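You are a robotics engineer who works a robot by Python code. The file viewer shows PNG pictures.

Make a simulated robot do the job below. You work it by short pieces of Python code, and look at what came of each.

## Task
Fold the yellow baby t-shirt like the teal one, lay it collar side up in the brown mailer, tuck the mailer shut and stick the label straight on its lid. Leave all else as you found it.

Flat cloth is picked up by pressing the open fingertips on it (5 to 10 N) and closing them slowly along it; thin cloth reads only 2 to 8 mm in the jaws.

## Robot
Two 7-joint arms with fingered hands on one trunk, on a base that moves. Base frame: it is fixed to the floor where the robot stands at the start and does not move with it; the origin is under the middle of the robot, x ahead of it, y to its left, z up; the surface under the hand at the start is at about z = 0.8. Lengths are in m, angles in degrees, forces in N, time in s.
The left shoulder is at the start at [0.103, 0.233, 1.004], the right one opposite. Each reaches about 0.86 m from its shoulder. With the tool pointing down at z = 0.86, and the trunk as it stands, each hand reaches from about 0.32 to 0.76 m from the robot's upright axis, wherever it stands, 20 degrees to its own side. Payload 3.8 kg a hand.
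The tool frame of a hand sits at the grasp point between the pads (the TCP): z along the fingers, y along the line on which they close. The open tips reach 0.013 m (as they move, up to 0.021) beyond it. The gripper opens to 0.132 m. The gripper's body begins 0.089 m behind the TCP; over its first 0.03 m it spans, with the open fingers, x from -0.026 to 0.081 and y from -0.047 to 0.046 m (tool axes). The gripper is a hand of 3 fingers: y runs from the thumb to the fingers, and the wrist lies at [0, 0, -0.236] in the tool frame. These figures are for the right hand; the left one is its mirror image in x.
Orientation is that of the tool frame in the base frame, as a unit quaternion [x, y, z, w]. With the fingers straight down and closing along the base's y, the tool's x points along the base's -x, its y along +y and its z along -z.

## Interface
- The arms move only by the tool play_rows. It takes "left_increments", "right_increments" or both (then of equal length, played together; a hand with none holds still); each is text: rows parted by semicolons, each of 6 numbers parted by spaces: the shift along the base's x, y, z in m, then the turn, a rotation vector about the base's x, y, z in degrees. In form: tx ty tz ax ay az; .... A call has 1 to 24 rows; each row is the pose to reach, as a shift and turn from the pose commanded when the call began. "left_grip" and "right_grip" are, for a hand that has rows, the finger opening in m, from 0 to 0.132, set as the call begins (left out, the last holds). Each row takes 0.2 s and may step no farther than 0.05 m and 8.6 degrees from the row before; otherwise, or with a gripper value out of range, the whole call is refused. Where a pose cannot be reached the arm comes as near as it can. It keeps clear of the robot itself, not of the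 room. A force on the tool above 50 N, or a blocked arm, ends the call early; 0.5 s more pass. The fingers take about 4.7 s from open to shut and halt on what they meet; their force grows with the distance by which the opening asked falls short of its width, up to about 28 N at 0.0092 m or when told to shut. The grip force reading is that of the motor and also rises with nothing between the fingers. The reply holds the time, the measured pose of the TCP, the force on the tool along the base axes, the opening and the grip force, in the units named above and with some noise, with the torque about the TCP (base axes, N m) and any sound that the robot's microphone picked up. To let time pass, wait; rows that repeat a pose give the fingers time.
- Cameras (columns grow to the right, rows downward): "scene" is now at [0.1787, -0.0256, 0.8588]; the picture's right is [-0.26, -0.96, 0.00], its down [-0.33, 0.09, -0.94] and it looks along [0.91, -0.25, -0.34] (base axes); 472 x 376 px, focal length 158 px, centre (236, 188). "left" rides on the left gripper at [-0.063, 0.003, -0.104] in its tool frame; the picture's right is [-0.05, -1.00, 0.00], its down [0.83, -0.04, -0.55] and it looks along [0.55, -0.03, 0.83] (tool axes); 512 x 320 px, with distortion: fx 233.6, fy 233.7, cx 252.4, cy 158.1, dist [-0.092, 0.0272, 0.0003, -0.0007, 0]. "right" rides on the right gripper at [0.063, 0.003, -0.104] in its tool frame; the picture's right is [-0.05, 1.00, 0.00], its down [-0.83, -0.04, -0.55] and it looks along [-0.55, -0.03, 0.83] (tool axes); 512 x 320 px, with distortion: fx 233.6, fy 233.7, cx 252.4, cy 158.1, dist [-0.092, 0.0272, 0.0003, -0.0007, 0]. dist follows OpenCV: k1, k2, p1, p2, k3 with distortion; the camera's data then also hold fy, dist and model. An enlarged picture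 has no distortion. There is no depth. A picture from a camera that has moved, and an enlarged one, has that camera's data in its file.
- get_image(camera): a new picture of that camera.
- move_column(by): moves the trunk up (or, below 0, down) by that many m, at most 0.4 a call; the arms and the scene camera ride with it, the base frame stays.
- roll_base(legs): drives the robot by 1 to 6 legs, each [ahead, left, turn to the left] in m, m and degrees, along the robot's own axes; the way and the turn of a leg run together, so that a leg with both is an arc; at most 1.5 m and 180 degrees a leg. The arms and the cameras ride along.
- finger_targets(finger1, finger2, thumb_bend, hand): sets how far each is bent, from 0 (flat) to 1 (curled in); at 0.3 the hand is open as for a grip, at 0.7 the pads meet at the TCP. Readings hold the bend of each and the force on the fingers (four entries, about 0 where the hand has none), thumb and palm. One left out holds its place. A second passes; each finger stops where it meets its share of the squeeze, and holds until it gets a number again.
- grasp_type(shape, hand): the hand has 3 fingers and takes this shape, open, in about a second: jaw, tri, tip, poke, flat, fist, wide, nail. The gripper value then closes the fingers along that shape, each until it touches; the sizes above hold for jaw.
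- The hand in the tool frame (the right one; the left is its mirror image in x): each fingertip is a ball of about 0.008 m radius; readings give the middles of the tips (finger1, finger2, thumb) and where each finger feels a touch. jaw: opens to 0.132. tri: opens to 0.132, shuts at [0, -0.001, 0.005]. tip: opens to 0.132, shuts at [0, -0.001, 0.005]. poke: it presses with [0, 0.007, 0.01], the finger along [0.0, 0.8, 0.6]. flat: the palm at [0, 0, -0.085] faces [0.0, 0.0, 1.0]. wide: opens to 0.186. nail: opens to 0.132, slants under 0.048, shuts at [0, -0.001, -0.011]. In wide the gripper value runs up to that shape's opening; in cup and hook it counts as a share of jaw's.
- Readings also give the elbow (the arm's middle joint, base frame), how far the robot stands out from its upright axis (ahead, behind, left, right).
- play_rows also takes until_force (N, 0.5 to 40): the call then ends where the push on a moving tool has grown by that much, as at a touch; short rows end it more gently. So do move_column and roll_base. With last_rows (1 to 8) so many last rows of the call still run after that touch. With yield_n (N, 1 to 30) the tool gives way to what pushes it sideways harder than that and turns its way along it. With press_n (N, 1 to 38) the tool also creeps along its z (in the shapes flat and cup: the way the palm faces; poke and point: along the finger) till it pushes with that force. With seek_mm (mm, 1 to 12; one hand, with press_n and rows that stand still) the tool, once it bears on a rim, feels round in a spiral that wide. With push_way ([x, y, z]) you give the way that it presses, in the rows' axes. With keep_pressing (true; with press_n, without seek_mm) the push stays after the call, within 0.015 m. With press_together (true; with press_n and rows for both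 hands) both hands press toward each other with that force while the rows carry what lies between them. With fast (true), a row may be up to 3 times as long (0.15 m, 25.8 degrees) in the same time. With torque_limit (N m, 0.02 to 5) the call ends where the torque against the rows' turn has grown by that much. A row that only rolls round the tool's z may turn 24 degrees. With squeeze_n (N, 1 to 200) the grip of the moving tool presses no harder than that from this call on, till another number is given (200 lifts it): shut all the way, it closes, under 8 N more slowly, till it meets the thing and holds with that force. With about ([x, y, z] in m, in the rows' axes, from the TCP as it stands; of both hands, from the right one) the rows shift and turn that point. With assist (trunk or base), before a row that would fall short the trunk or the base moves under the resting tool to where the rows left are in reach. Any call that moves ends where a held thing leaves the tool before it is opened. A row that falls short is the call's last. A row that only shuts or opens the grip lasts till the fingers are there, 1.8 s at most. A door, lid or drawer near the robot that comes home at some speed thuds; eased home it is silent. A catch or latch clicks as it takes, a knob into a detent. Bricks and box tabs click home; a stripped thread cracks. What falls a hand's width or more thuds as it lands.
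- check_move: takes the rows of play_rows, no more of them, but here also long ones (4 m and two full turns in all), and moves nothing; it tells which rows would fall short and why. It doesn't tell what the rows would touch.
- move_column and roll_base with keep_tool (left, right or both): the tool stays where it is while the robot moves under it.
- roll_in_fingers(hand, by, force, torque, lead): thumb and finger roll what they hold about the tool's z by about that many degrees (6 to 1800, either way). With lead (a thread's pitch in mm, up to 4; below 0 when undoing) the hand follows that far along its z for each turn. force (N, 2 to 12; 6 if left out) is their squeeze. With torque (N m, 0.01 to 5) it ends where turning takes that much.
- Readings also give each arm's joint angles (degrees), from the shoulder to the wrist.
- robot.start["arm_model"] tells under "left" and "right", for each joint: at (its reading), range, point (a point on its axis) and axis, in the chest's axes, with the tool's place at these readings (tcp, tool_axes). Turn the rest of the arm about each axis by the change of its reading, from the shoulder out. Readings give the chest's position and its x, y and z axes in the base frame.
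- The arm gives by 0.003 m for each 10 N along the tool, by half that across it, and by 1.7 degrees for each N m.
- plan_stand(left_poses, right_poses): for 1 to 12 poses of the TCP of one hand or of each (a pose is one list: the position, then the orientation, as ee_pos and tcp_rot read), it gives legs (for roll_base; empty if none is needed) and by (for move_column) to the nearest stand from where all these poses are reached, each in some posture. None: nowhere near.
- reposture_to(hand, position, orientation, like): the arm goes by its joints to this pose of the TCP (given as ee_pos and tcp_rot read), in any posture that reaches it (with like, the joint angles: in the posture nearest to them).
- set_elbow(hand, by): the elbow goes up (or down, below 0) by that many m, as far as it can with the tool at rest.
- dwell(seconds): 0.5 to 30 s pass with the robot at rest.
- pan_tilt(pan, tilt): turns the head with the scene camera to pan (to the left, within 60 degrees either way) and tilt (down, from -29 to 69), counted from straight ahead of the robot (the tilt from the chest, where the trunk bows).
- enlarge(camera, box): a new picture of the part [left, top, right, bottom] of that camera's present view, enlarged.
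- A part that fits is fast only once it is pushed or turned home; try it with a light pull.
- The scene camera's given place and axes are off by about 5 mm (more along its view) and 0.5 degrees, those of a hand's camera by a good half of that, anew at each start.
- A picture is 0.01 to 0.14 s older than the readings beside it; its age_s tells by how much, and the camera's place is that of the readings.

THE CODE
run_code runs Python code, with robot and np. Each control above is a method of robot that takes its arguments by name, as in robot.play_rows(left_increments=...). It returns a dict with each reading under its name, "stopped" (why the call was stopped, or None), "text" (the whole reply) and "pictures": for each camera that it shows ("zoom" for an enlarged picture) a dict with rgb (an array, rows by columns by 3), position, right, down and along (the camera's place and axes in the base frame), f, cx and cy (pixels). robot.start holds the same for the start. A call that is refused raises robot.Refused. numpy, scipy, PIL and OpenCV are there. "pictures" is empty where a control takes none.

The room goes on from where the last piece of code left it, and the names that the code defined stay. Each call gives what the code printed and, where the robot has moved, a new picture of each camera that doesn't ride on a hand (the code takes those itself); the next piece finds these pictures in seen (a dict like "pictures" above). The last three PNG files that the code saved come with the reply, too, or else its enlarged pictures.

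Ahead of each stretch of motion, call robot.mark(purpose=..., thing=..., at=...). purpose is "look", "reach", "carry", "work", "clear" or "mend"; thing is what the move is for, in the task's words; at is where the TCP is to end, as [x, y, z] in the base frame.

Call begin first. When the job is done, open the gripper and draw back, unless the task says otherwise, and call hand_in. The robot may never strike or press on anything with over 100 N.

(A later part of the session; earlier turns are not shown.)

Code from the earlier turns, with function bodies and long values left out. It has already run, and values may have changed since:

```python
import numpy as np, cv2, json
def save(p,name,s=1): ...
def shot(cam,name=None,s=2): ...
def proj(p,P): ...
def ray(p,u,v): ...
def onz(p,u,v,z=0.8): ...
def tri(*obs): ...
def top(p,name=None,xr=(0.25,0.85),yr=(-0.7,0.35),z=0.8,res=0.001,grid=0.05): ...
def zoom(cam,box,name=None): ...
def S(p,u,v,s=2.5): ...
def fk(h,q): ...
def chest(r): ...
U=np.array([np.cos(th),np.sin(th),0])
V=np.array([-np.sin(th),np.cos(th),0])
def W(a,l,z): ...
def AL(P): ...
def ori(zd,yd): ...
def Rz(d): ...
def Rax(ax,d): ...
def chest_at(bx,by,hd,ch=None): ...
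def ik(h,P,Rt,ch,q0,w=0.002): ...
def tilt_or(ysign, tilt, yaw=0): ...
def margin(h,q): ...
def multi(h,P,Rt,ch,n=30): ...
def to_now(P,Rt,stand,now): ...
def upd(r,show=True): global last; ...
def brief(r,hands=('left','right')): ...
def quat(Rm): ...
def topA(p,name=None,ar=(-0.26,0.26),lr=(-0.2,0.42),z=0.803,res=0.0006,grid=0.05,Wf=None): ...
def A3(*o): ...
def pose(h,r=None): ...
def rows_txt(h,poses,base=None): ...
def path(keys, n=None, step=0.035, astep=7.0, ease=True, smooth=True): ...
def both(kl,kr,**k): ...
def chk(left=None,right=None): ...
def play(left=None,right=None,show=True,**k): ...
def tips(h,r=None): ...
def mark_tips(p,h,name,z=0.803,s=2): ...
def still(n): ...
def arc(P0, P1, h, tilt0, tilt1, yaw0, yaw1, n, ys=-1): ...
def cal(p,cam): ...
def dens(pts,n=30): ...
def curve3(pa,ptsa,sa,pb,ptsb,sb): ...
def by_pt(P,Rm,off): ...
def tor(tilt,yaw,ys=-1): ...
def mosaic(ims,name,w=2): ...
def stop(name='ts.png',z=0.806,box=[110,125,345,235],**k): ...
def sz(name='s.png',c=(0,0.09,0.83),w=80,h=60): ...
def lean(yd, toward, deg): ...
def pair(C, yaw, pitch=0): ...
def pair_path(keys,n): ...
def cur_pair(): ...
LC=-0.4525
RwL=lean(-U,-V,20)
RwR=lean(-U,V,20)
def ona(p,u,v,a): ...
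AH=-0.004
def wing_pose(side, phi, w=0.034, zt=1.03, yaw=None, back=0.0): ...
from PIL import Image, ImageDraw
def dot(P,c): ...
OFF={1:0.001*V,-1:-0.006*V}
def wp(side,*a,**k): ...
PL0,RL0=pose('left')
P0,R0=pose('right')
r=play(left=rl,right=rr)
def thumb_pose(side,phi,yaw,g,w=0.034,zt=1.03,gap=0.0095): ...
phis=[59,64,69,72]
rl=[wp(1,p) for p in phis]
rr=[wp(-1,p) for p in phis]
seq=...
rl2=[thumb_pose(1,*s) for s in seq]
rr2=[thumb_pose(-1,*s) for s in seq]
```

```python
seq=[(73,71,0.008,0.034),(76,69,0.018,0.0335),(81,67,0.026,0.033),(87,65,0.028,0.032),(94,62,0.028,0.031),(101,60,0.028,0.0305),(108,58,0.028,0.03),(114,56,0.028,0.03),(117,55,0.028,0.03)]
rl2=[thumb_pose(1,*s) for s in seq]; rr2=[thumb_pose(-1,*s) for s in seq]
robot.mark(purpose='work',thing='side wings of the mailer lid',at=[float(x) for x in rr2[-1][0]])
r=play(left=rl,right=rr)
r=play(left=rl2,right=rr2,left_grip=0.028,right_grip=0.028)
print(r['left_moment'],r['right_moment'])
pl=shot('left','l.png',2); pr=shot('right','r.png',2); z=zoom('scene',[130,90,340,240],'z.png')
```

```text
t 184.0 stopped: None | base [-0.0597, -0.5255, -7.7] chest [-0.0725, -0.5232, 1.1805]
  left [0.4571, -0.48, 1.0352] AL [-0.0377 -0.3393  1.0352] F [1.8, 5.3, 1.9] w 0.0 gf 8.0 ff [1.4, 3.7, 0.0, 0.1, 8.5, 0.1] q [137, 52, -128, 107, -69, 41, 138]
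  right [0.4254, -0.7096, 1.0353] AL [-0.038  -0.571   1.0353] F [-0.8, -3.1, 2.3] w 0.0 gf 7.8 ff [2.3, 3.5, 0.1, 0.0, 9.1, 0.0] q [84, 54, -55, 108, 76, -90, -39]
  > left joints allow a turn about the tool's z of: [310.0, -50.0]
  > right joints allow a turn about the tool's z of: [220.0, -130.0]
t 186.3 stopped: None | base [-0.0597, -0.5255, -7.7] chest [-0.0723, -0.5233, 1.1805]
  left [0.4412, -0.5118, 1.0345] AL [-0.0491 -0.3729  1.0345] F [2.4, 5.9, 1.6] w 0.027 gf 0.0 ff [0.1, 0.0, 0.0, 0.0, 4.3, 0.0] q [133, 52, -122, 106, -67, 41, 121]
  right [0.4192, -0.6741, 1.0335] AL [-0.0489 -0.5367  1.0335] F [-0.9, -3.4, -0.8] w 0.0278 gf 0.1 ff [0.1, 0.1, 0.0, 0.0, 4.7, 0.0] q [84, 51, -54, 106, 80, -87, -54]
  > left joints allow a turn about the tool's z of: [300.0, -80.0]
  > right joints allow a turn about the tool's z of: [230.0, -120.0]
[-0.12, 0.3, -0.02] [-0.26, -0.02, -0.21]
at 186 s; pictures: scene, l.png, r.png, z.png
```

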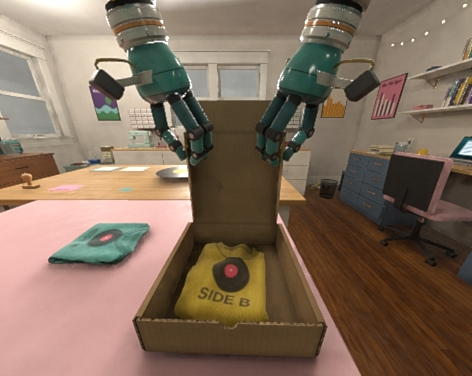

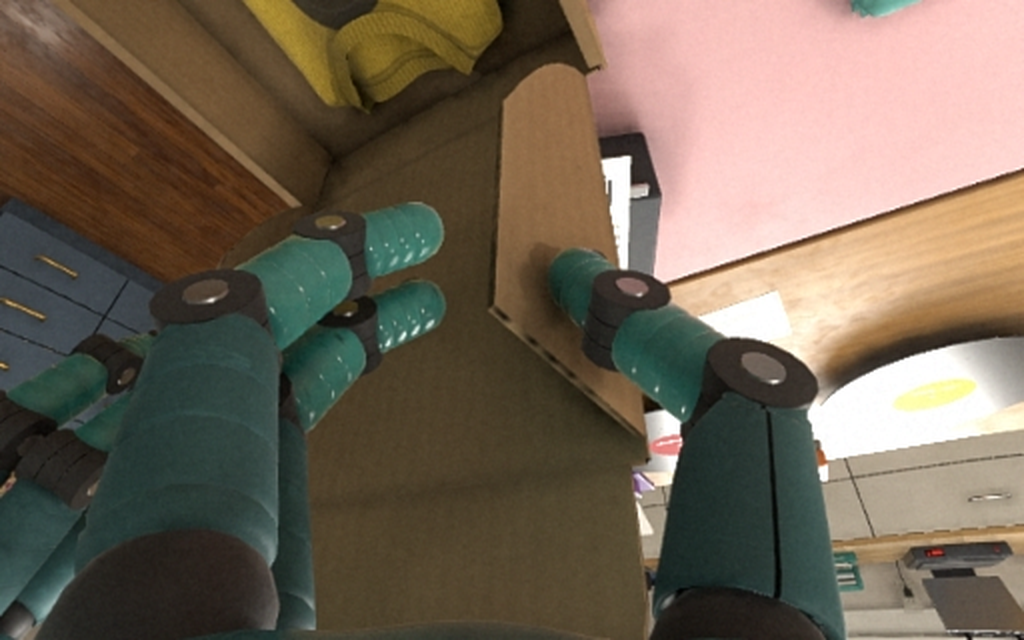

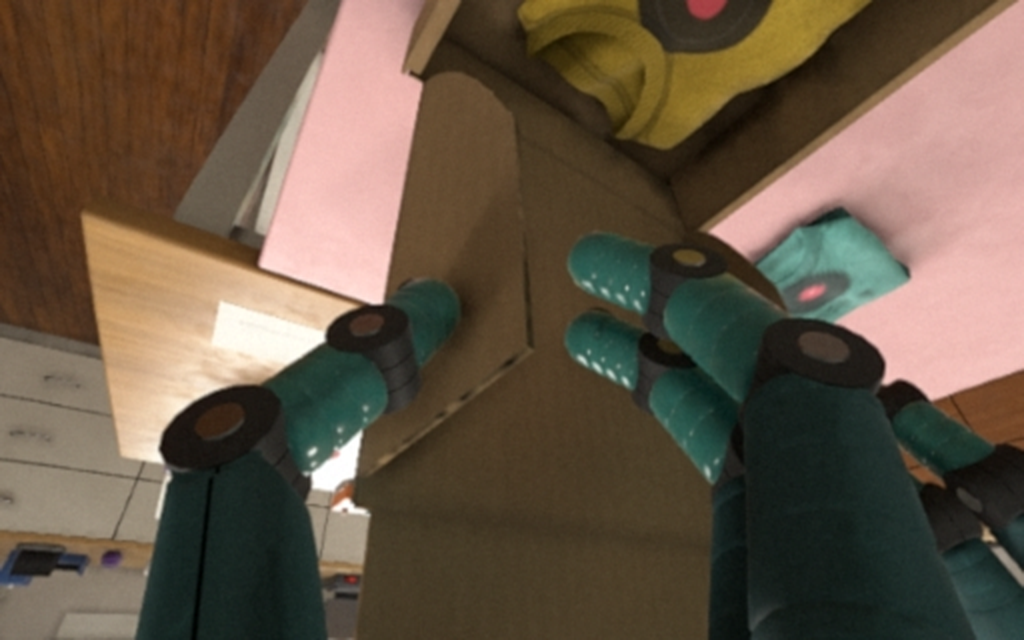

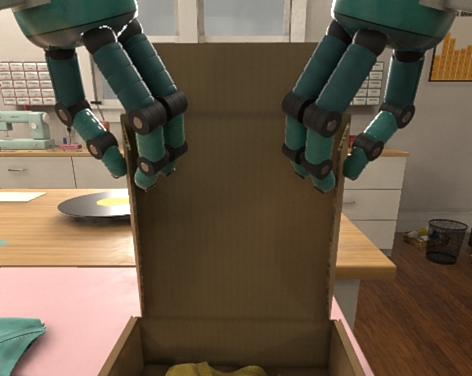

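```python
cl=cal(pl,'left'); cr=cal(pr,'right')
def wang(c,tip,root,side,s=2):
    t=AL(onz(c,tip[0]/s,tip[1]/s,1.049)); r0=AL(onz(c,root[0]/s,root[1]/s,1.067))
    d=t-r0
    print(np.round(t,4),np.round(r0,4),'w',round(np.hypot(d[0],d[1]),4),'phi',round(np.degrees(np.arctan2(-d[0],side*d[1])),1))
wang(cl,(494,309),(643,433),1); wang(cr,(530,349),(364,474),-1)
print(ona(z,136,180,-0.052),ona(z,335,182,-0.052))
zb=zoom('scene',[120,200,350,370],'zb.png')
topA(zb,'t.png',ar=(-0.24,0.02),lr=(-0.59,-0.31),z=0.864,res=0.0004,grid=0.025)
```

```text
[-0.0561 -0.3685  1.049 ] [-0.0122 -0.3508  1.067 ] w 0.0473 phi 112.0
[-0.0583 -0.5386  1.049 ] [-0.0099 -0.5584  1.067 ] w 0.0524 phi 112.3
[-0.052  -0.3715  1.025 ] [-0.052  -0.532   1.0234]
at 186 s; pictures: zb.png, t.png
```

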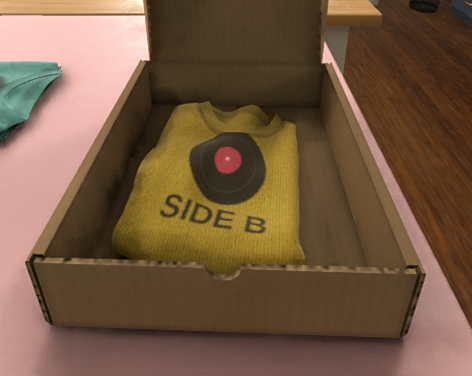

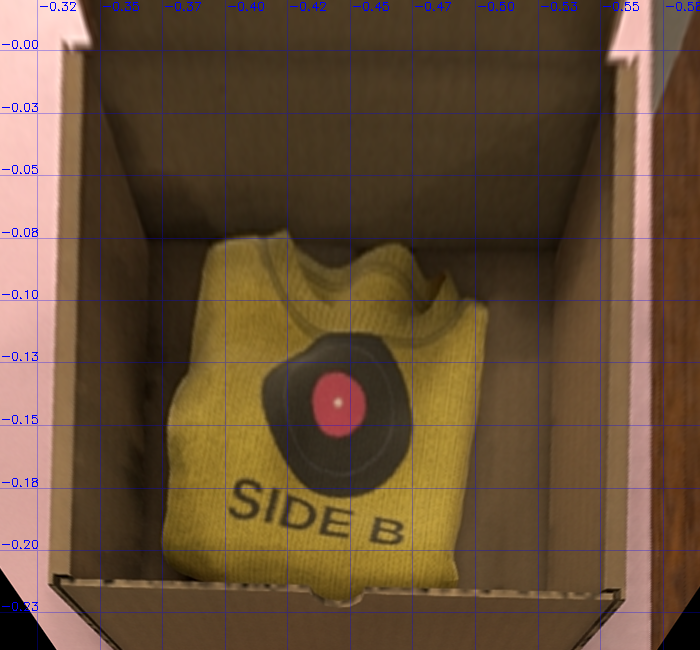

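```python
seq=[(121,54,0.028,0.03),(125,53,0.028,0.03),(126,53,0.028,0.03)]
rl2=[thumb_pose(1,*s) for s in seq]; rr2=[thumb_pose(-1,*s) for s in seq]
robot.mark(purpose='work',thing='side wings of the mailer lid',at=[float(x) for x in rr2[-1][0]])
r=play(left=rl2,right=rr2)
pl=shot('left'); pr=shot('right')
pl1,pr1=pl,pr
seq=[(121,53,0.028,0.03),(112,53,0.028,0.0305),(102,53,0.028,0.031),(94,53,0.028,0.0315),(90,53,0.028,0.032)]
rl2=[thumb_pose(1,*s) for s in seq]; rr2=[thumb_pose(-1,*s) for s in seq]
robot.mark(purpose='clear',thing='side wings of the mailer lid',at=[float(x) for x in rr2[-1][0]])
r=play(left=rl2,right=rr2)
pl=shot('left'); pr=shot('right'); z=zoom('scene',[130,90,340,240],'z.png')
mosaic([pl1['rgb'],pr1['rgb'],pl['rgb'],pr['rgb']],'m.png',w=2)
```

```text
t 187.4 stopped: None | base [-0.0597, -0.5255, -7.7] chest [-0.0723, -0.5233, 1.1805]
  left [0.4414, -0.5157, 1.0335] AL [-0.0484 -0.3768  1.0335] F [2.2, 6.1, 1.2] w 0.0299 gf 0.0 ff [0.1, 0.0, 0.0, 0.0, 4.2, 0.0] q [132, 53, -121, 106, -68, 41, 119]
  right [0.4192, -0.6705, 1.0334] AL [-0.0494 -0.5331  1.0334] F [-0.7, -3.5, -0.9] w 0.0284 gf 0.0 ff [0.1, 0.0, 0.1, 0.0, 4.6, 0.0] q [84, 51, -54, 106, 80, -87, -56]
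  > left joints allow a turn about the tool's z of: [290.0, -80.0]
  > right joints allow a turn about the tool's z of: [240.0, -110.0]
t 188.9 stopped: None | base [-0.0597, -0.5255, -7.7] chest [-0.0718, -0.5233, 1.1803]
  left [0.4405, -0.4982, 1.0345] AL [-0.0517 -0.3595  1.0345] F [1.8, 2.8, 0.7] w 0.0284 gf 0.1 ff [0.0, 0.1, 0.1, 0.0, 1.6, 0.0] q [132, 56, -121, 108, -67, 42, 116]
  right [0.4157, -0.6874, 1.035] AL [-0.0506 -0.5504  1.035 ] F [-0.4, 0.1, -1.4] w 0.0281 gf 0.1 ff [0.1, 0.0, 0.0, 0.1, 1.5, 0.1] q [83, 54, -54, 107, 82, -86, -58]
  > left joints allow a turn about the tool's z of: [290.0, -80.0]
  > right joints allow a turn about the tool's z of: [240.0, -110.0]
at 189 s; pictures: scene, z.png, m.png
```

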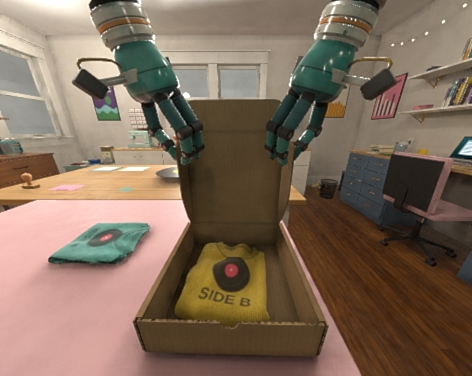

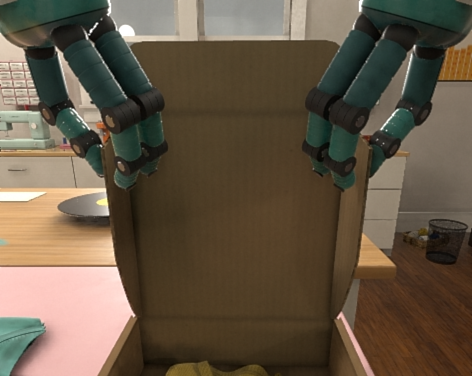

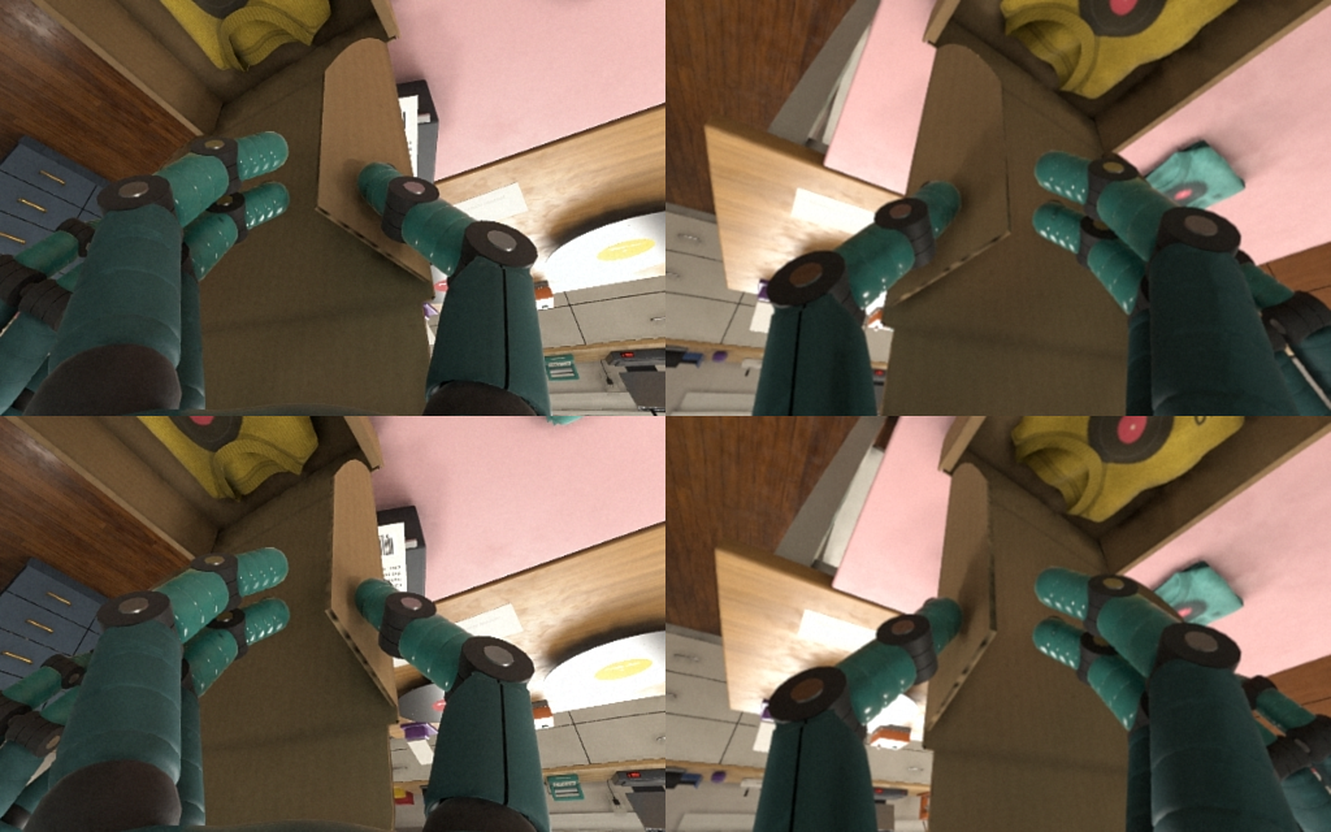

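```python
pl=shot('left','l.png',2); pr=shot('right','r.png',2)
zb=zoom('scene',[120,200,350,370])
Image.fromarray(zb['rgb']).resize((zb['rgb'].shape[1]*3,zb['rgb'].shape[0]*3),Image.LANCZOS).save('zb.png')
print([np.round(AL(np.array(t)),4) for t in tips('left')],[np.round(AL(np.array(t)),4) for t in tips('right')])
```

```text
[array([-0.0731, -0.3708,  1.0266]), array([-0.0552, -0.3848,  1.0335]), array([-0.0362, -0.3431,  1.0298])] [array([-0.0719, -0.5384,  1.0272]), array([-0.0541, -0.5245,  1.0347]), array([-0.0356, -0.5677,  1.0314])]
at 189 s; pictures: l.png, r.png, zb.png
```

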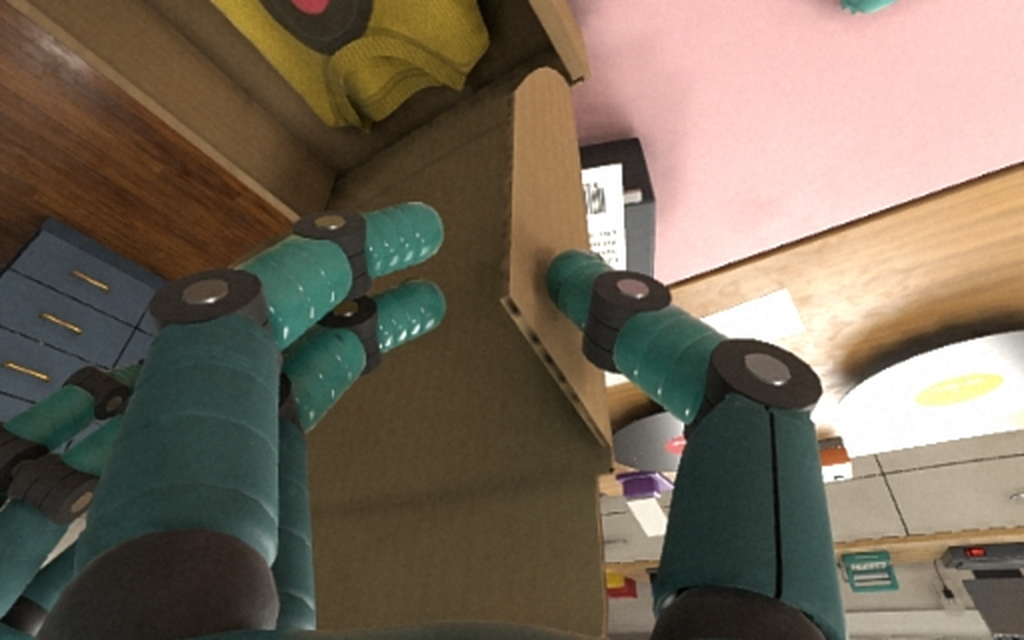

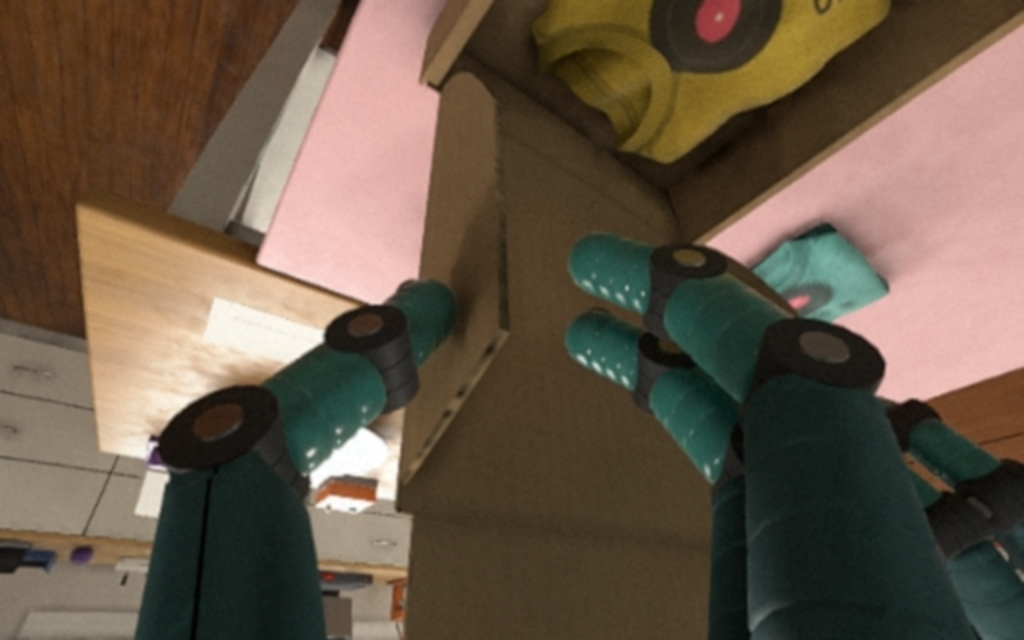

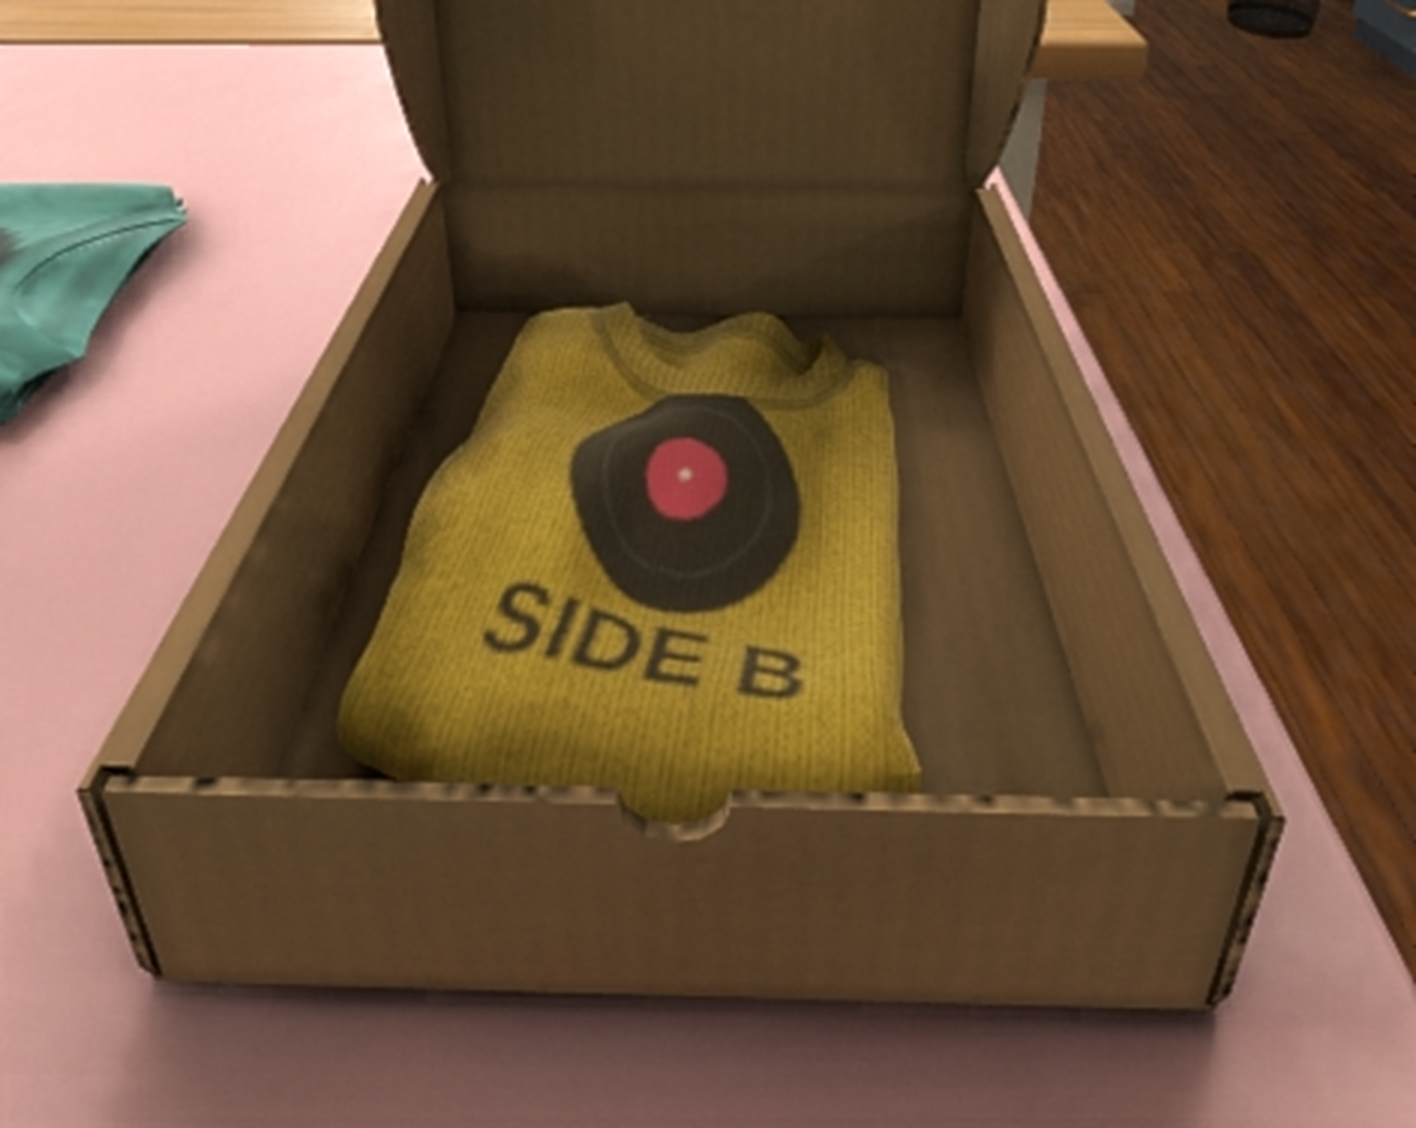

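```python
cl=cal(pl,'left'); cr=cal(pr,'right')
wang(cl,(505,299),(607,446),1); wang(cr,(505,334),(405,484),-1)
for nm,(u,v,zz) in dict(FLb=(143,970,0.80),FRb=(1230,1005,0.80),FLt=(80,790,0.864),FRt=(1283,818,0.864),BLt=(422,180,0.865),BRt=(995,186,0.865),fwL=(110,790,0.864),fwR=(1250,818,0.864),notch=(674,800,0.864)).items():
    print(nm,np.round(AL(onz(zb,u/3,v/3,zz)),4))
print('BL corner',A3(S(zb,422,180,3),S(cl,590,76,2)))
print('BR corner',A3(S(zb,995,186,3),S(cr,420,80,2)))
print('lid corner L',np.round(AL(onz(cl,611/2,470/2,1.0745)),4),'R',np.round(AL(onz(cr,398/2,511/2,1.0745)),4))
```

```text
[-0.0599 -0.3504  1.049 ] [-0.0107 -0.3505  1.067 ] w 0.0493 phi 89.9
[-0.0602 -0.5597  1.049 ] [-0.0037 -0.556   1.067 ] w 0.0566 phi 86.2
FLb [-0.2128 -0.3293  0.8   ]
FRb [-0.2184 -0.5634  0.8   ]
FLt [-0.2149 -0.3312  0.864 ]
FRt [-0.2195 -0.5612  0.864 ]
BLt [-0.0001 -0.3368  0.865 ]
BRt [-0.0044 -0.565   0.865 ]
fwL [-0.2149 -0.337   0.864 ]
fwR [-0.2195 -0.555   0.864 ]
notch [-0.2166 -0.4461  0.864 ]
BL corner (array([-0.0066, -0.3384,  0.8693]), [0.0004, 0.0004])
BR corner (array([-0.0053, -0.5691,  0.8626]), [0.0051, 0.0051])
lid corner L [-0.013  -0.3491  1.0745] R [-0.0031 -0.5571  1.0745]
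at 189 s; pictures: none, as the robot has not moved
```

```python
BY=-1.25
Ub=Rz(BY)@U; Vb=Rz(BY)@V
HC=W(-0.0045,-0.4509,0.866)
T0={1:np.array(tips('left')[2]),-1:np.array(tips('right')[2])}
def lower_pose(side,prog,yaw,ln,g,inn):
    T=HC+Rax(Vb,-prog)@(T0[side]-HC)-side*inn*Vb
    R=Rz(side*yaw)@lean(-U,-side*V,ln)
    return T-R@np.array([0,-(g/2+0.009),0.0045]),R
print(AL(lower_pose(1,0,53,20,0.028,0)[0]),AL(pose('left')[0]),AL(lower_pose(-1,0,53,20,0.028,0)[0]),AL(pose('right')[0]))
print(AL(HC+Rax(Vb,-60)@(T0[1]-HC)))
seq=[(0.3,49,21,0.036,0.001),(1,42,22.5,0.04,0.002),(2,35,24,0.04,0.003),(3.5,28,25.5,0.04,0.004),(5.5,21,27,0.04,0.005),(8,14,28.5,0.04,0.0055),(11,7,30,0.04,0.006),(14.5,1,31.5,0.04,0.006),(18.5,-4,33,0.04,0.006),(22.5,-7,34,0.04,0.006),(26.5,-8,35,0.04,0.006),(30,-8,35,0.04,0.006),(32,-8,35,0.04,0.006)]
rl=[lower_pose(1,*s) for s in seq]; rr=[lower_pose(-1,*s) for s in seq]
seq2=[(p,-8,35,0.04,0.006) for p in (40,50,60,70)]
print(chk(rl+[lower_pose(1,*s) for s in seq2],rr+[lower_pose(-1,*s) for s in seq2]))
```

```text
[-0.0513 -0.3605  1.034 ] [-0.0517 -0.3595  1.0345] [-0.0506 -0.5502  1.0356] [-0.0506 -0.5504  1.035 ]
[-0.161  -0.3404  0.9184]
every row is in reach
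left fingertips at the last pose, as now bent (base frame): [[0.281, -0.447, 0.883], [0.275, -0.466, 0.896], [0.321, -0.468, 0.891]]
right fingertips at the last pose, as now bent (base frame): [[0.243, -0.688, 0.888], [0.243, -0.669, 0.902], [0.288, -0.679, 0.896]]
every row is in reach
left fingertips at the last pose, as now bent (base frame): [[0.281, -0.447, 0.883], [0.275, -0.466, 0.896], [0.321, -0.468, 0.891]]
right fingertips at the last pose, as now bent (base frame): [[0.243, -0.688, 0.888], [0.243, -0.669, 0.902], [0.288, -0.679, 0.896]]
at 189 s; pictures: scene
```

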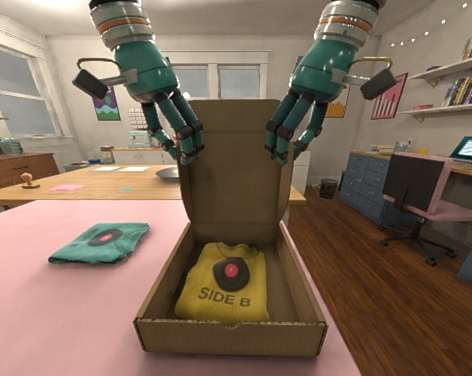

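```python
robot.mark(purpose='work',thing='lid of the brown mailer',at=[float(x) for x in rr[-1][0]])
r=play(left=rl,right=rr,left_grip=0.04,right_grip=0.04)
pl=shot('left','l.png',2); pr=shot('right','r.png',2); z=zoom('scene',[100,70,370,370],'z.png')
```

```text
t 191.8 stopped: None | base [-0.0597, -0.5255, -7.7] chest [-0.0722, -0.5231, 1.1806]
  left [0.3494, -0.4674, 0.9908] AL [-0.1461 -0.3414  0.9908] F [1.3, 1.3, 0.8] w 0.0394 gf 0.1 ff [0.0, 0.1, 0.1, 0.0, 0.1, 0.0] q [103, 74, -100, 114, -49, 46, 32]
  right [0.3175, -0.6897, 0.9948] AL [-0.1476 -0.566   0.9948] F [-0.5, 4.2, -1.0] w 0.0394 gf 0.0 ff [0.0, 0.1, 0.0, 0.1, 0.0, 0.0] q [61, 64, -42, 114, 106, -74, -130]
  > left joints allow a turn about the tool's z of: [220.0, -180.0]
  > right joints allow a turn about the tool's z of: [340.0, -40.0]
at 192 s; pictures: scene, l.png, r.png, z.png
```

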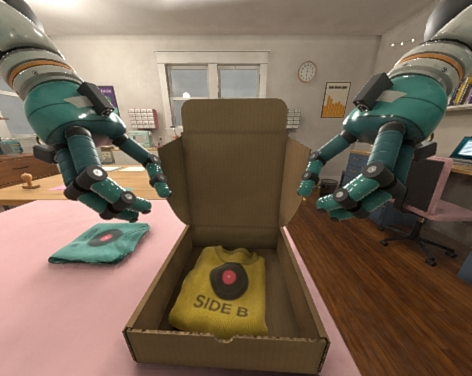

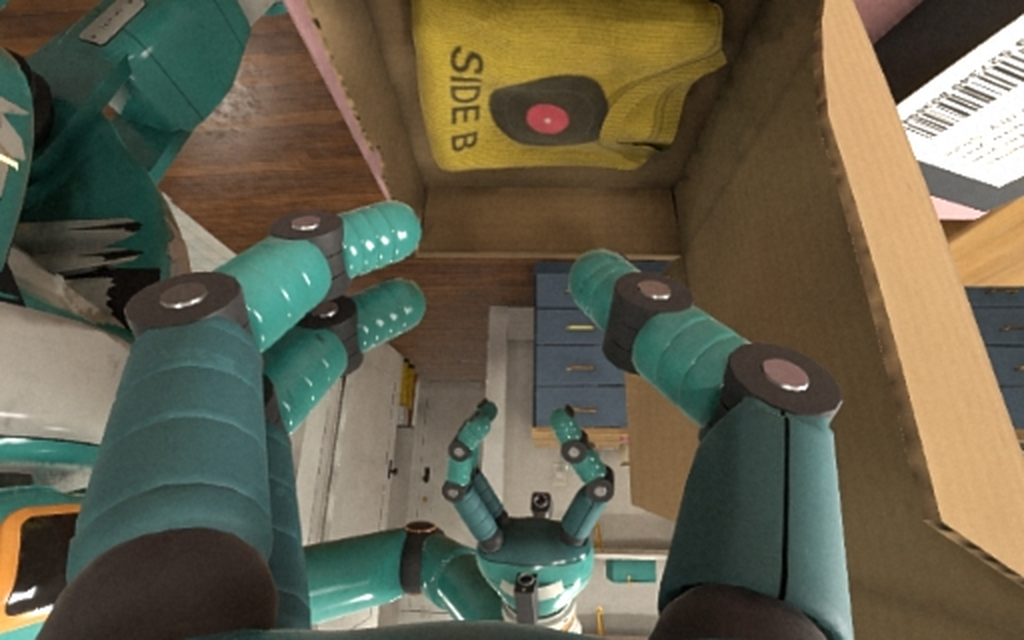

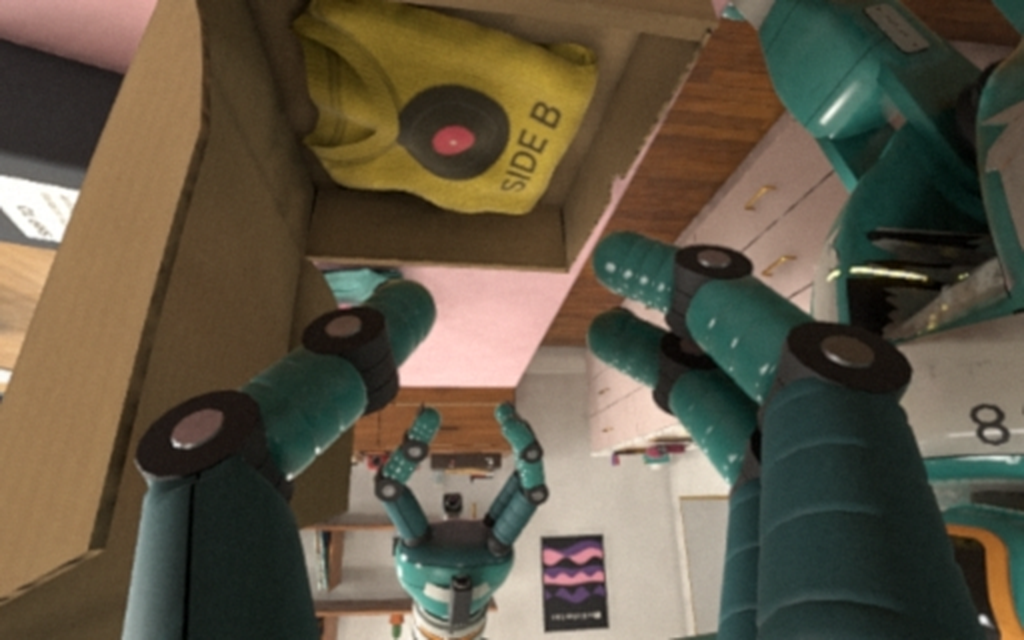

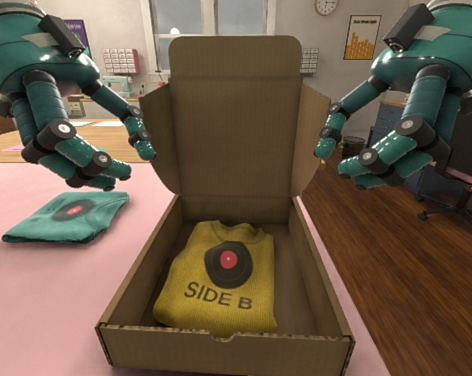

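```python
zb=zoom('scene',[110,190,350,376]); zu=zoom('scene',[140,90,330,240])
Image.fromarray(zb['rgb']).resize((zb['rgb'].shape[1]*3,zb['rgb'].shape[0]*3),Image.LANCZOS).save('zb.png')
Image.fromarray(zu['rgb']).resize((zu['rgb'].shape[1]*3,zu['rgb'].shape[0]*3),Image.LANCZOS).save('zu.png')
print(r['text'][-600:])
```

```text
[0.0121, 0.0279, 0.0053], [-0.0121, 0.0278, 0.0061], [0.0, -0.0286, 0.0032]]
right_joint angles: [61.1, 64.2, -42.3, 113.9, 105.8, -74.4, -130.3]
right_elbow: [0.1089, -1.0322, 1.131]
left joints allow a turn about the tool's z of: [220.0, -180.0]
right joints allow a turn about the tool's z of: [340.0, -40.0]
trunk travel left (down, up): [-0.478, 0.004]
robot x, y, heading: [-0.0597, -0.5255, -7.7]
stands out: [0.47, 0.28, 0.54, 0.55]
chest position: [-0.0722, -0.5231, 1.1806]
chest axes: [[0.9809, -0.1341, -0.1407], [0.1355, 0.9908, 0.0], [0.1394, -0.0191, 0.99]]
head pan, tilt: [0.0, 20.1]
at 192 s; pictures: zb.png, zu.png
```

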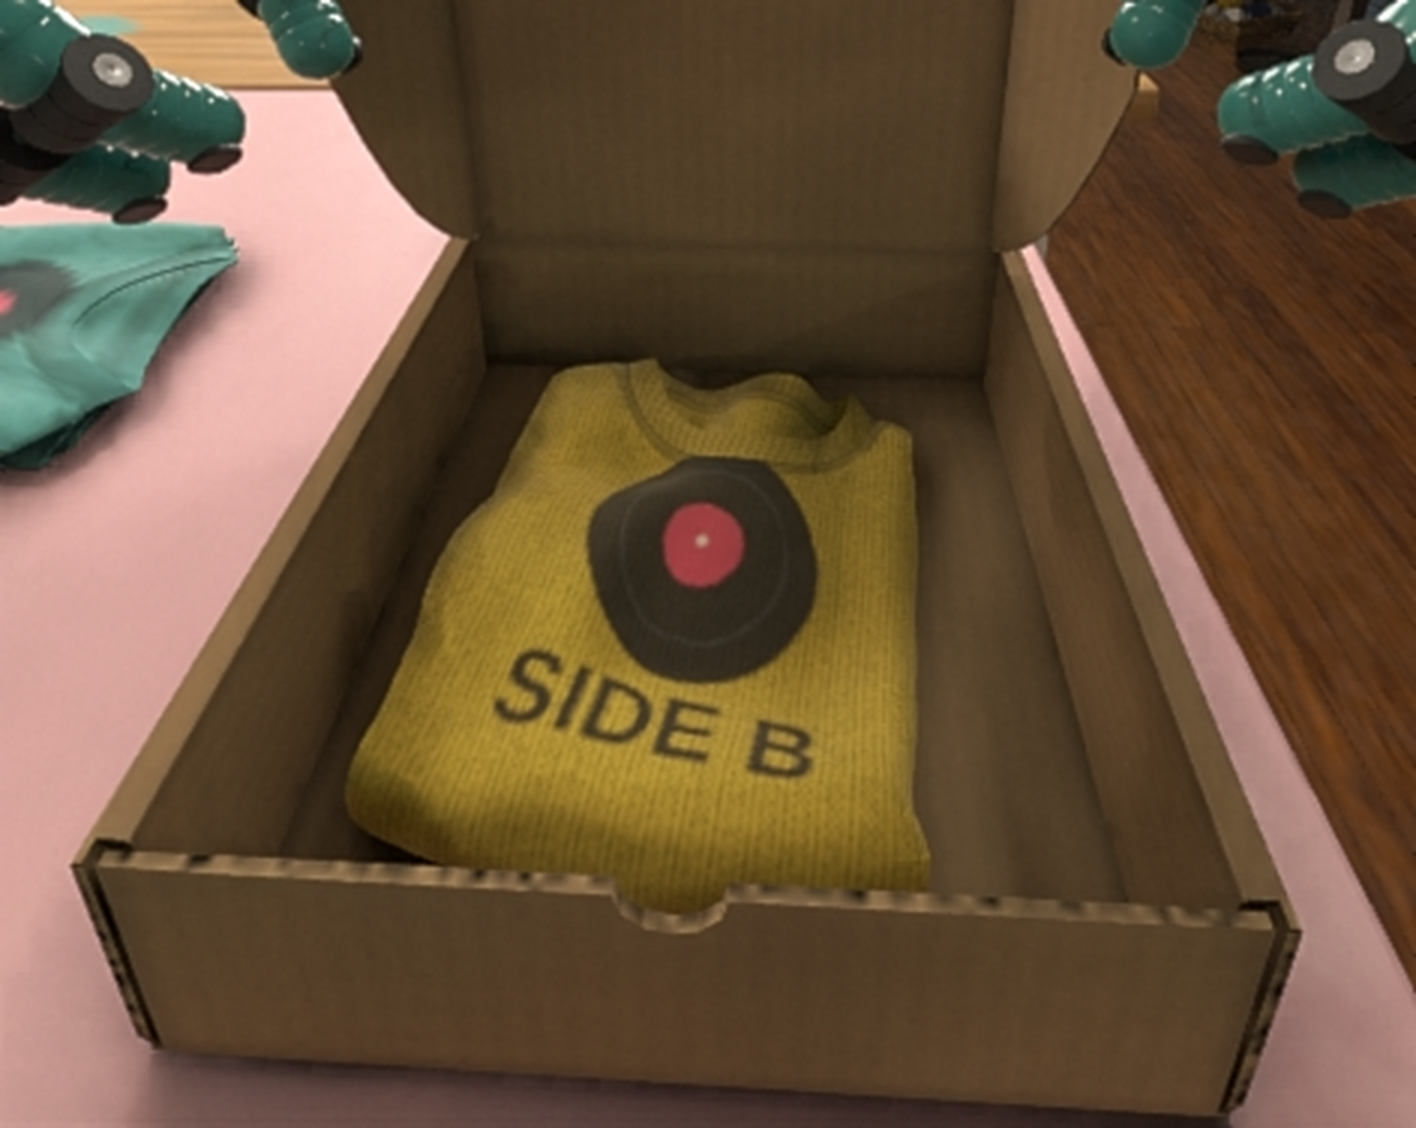

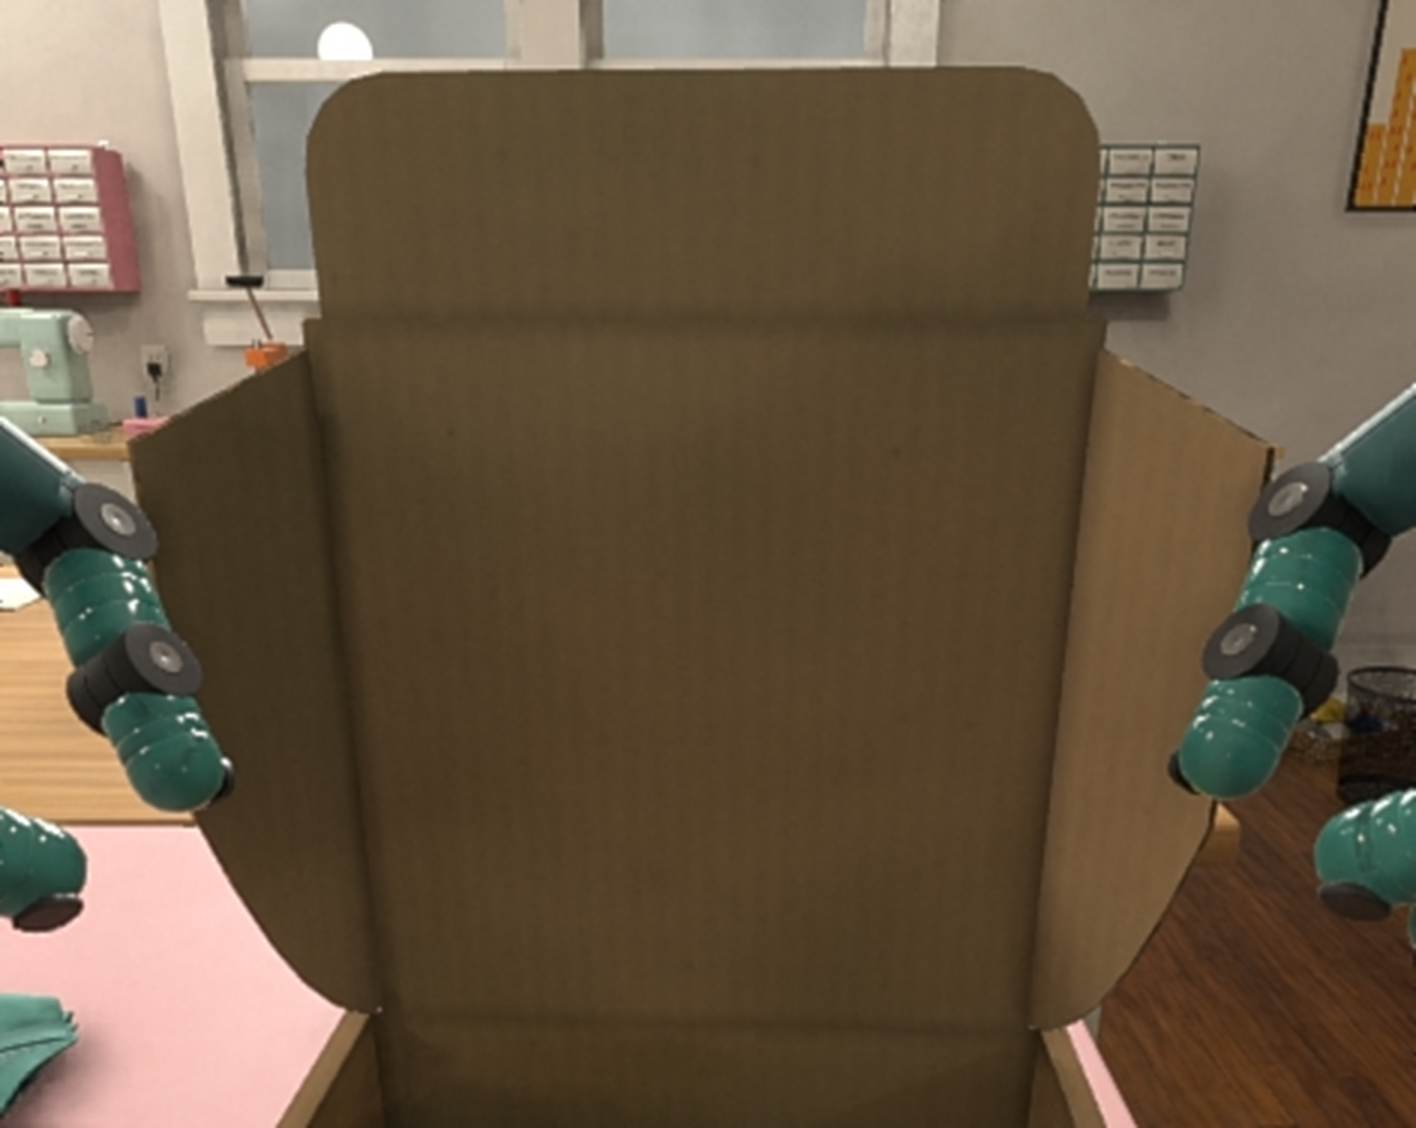

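```python
pts={}
for nm,(u,v,zz) in dict(FLb=(140,1037,0.80),FRb=(1246,1103,0.80),FLt=(73,863,0.864),FRt=(1300,930,0.864),BLt=(450,238,0.865),BRt=(1022,249,0.865),notch=(668,886,0.864)).items():
    pts[nm]=AL(onz(zb,u/3,v/3,zz)); print(nm,np.round(pts[nm],4))
cl=cal(pl,'left'); cr=cal(pr,'right')
print('L wing tip',A3(S(zu,129,442,3),S(cl,935,521,2)))
print('R wing tip',A3(S(zu,1276,449,3),S(cr,99,551,2)))
print('L root',np.round(ona(zu,305/3,350/3,-0.014),4),'R root',np.round(ona(zu,1103/3,350/3,-0.024),4))
print('L cor',np.round(ona(zu,303/3,320/3,-0.014),4),'R cor',np.round(ona(zu,1106/3,321/3,-0.024),4))
print('L tip',np.round(ona(zu,129/3,442/3,-0.058),4),'R tip',np.round(ona(zu,1276/3,449/3,-0.068),4))
```

```text
FLb [-0.2227 -0.3225  0.8   ]
FRb [-0.2327 -0.5581  0.8   ]
FLt [-0.2247 -0.325   0.864 ]
FRt [-0.2349 -0.555   0.864 ]
BLt [-0.0132 -0.335   0.865 ]
BRt [-0.0209 -0.5643  0.865 ]
notch [-0.2284 -0.4396  0.864 ]
L wing tip (array([-0.0656, -0.3216,  1.0477]), [0.0013, 0.0013])
R wing tip (array([-0.067 , -0.5793,  1.0477]), [0.0001, 0.0001])
L root [-0.014  -0.3466  1.0668] R root [-0.024  -0.5518  1.0671]
L cor [-0.014  -0.3469  1.0742] R cor [-0.024  -0.5517  1.074 ]
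L tip [-0.058 -0.318  1.048] R tip [-0.068  -0.5791  1.0476]
at 192 s; pictures: none, as the robot has not moved
```

```python
BY=-2.4; Ub=Rz(BY)@U; Vb=Rz(BY)@V
HC=W(-0.0195,-0.4498,0.866)
OFF={1:0.0*V,-1:-0.004*V}
LN=55
def cr_pose(side,lat,g,zf=1.03,fd=None,ln=LN,yaw=0):
    # leading finger centre at lateral 'lat' (from box centre), depth fd in front of lid plane
    R=Rz(BY+side*yaw)@lean(-U,-side*V,ln)
    if fd is None: fd=g+0.017-0.0115
    F=HC+side*lat*Vb-fd*Ub+np.array([0,0,zf-0.866])+OFF[side]
    x=R[:,0]; sx=np.sign(-side*(x@Vb))*0.012
    return F-R@np.array([sx,g/2+0.008,0.005]),R
out={}
for side,h in ((1,'left'),(-1,'right')):
    P0,R0=pose(h)
    Pm,Rm=cr_pose(side,0.152,0.034,zf=1.015,fd=0.125,ln=44)
    Pe,Re=cr_pose(side,0.155,0.03)
    out[h]=path([(P0,R0),(Pm,Rm),(Pe,Re)],n=9)
    for P,R in out[h]: print(h,np.round(AL(P),3),'thumb',np.round(AL(P+R@np.array([0,-0.026,0.004])),3))
print(chk(out['left']+[cr_pose(1,0.078,0.03)],out['right']+[cr_pose(-1,0.078,0.03)]))
```

```text
left [-0.142 -0.324  0.995] thumb [-0.117 -0.33   0.992]
left [-0.136 -0.306  1.   ] thumb [-0.11  -0.311  0.997]
left [-0.126 -0.29   1.005] thumb [-0.101 -0.295  1.003]
left [-0.114 -0.282  1.01 ] thumb [-0.088 -0.286  1.007]
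left [-0.098 -0.28   1.014] thumb [-0.072 -0.284  1.011]
left [-0.08  -0.278  1.017] thumb [-0.054 -0.282  1.014]
left [-0.061 -0.278  1.02 ] thumb [-0.035 -0.283  1.017]
left [-0.042 -0.28   1.022] thumb [-0.016 -0.284  1.019]
left [-0.025 -0.283  1.023] thumb [ 0.001 -0.288  1.021]
right [-0.145 -0.579  0.998] thumb [-0.119 -0.574  0.995]
right [-0.14  -0.593  1.002] thumb [-0.114 -0.589  0.999]
right [-0.134 -0.605  1.006] thumb [-0.108 -0.602  1.004]
right [-0.126 -0.614  1.01 ] thumb [-0.1   -0.612  1.007]
right [-0.115 -0.618  1.014] thumb [-0.089 -0.616  1.011]
right [-0.098 -0.621  1.017] thumb [-0.072 -0.619  1.014]
right [-0.078 -0.622  1.02 ] thumb [-0.052 -0.62   1.017]
right [-0.058 -0.621  1.022] thumb [-0.031 -0.619  1.019]
right [-0.039 -0.619  1.023] thumb [-0.013 -0.617  1.021]
every row is in reach
left fingertips at the last pose, as now bent (base frame): [[0.436, -0.494, 1.01], [0.434, -0.508, 1.03], [0.491, -0.511, 1.021]]
right fingertips at the last pose, as now bent (base frame): [[0.404, -0.679, 1.01], [0.406, -0.665, 1.03], [0.461, -0.683, 1.02]]
every row is in reach
left fingertips at the last pose, as now bent (base frame): [[0.436, -0.494, 1.01], [0.434, -0.508, 1.03], [0.491, -0.511, 1.021]]
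right fingertips at the last pose, as now bent (base frame): [[0.404, -0.679, 1.01], [0.406, -0.665, 1.03], [0.461, -0.683, 1.02]]
at 192 s; pictures: scene
```

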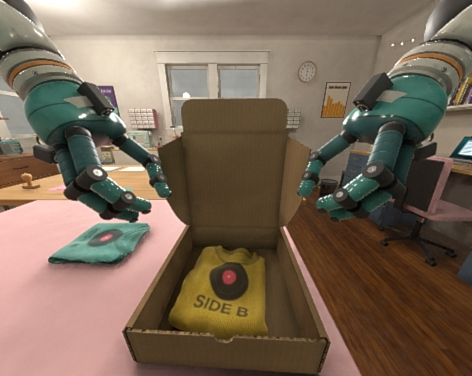

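```python
robot.mark(purpose='mend',thing='side wings of the mailer lid',at=[float(x) for x in out['right'][-1][0]])
r=play(left=out['left'],right=out['right'],left_grip=0.03,right_grip=0.03)
pl=shot('left','l.png',2); pr=shot('right','r.png',2); zu=zoom('scene',[130,90,340,240],'z.png')
```

```text
t 194.1 stopped: None | base [-0.0596, -0.5255, -7.7] chest [-0.0722, -0.5231, 1.1808]
  left [0.4777, -0.4264, 1.0231] AL [-0.0246 -0.2834  1.0231] F [1.2, 1.9, 1.0] w 0.0296 gf 0.1 ff [0.1, 0.0, 0.1, 0.1, 0.0, 0.0] q [88, 70, -88, 79, -22, 62, 1]
  right [0.418, -0.7573, 1.0223] AL [-0.0388 -0.6193  1.0223] F [0.1, 4.4, -0.7] w 0.0302 gf 0.1 ff [0.0, 0.0, 0.1, 0.0, 0.1, 0.1] q [55, 61, -33, 88, 120, -72, -150]
  > left joints allow a turn about the tool's z of: [190.0, -200.0]
  > right joints allow a turn about the tool's z of: [350.0, -20.0]
at 194 s; pictures: scene, l.png, r.png, z.png
```

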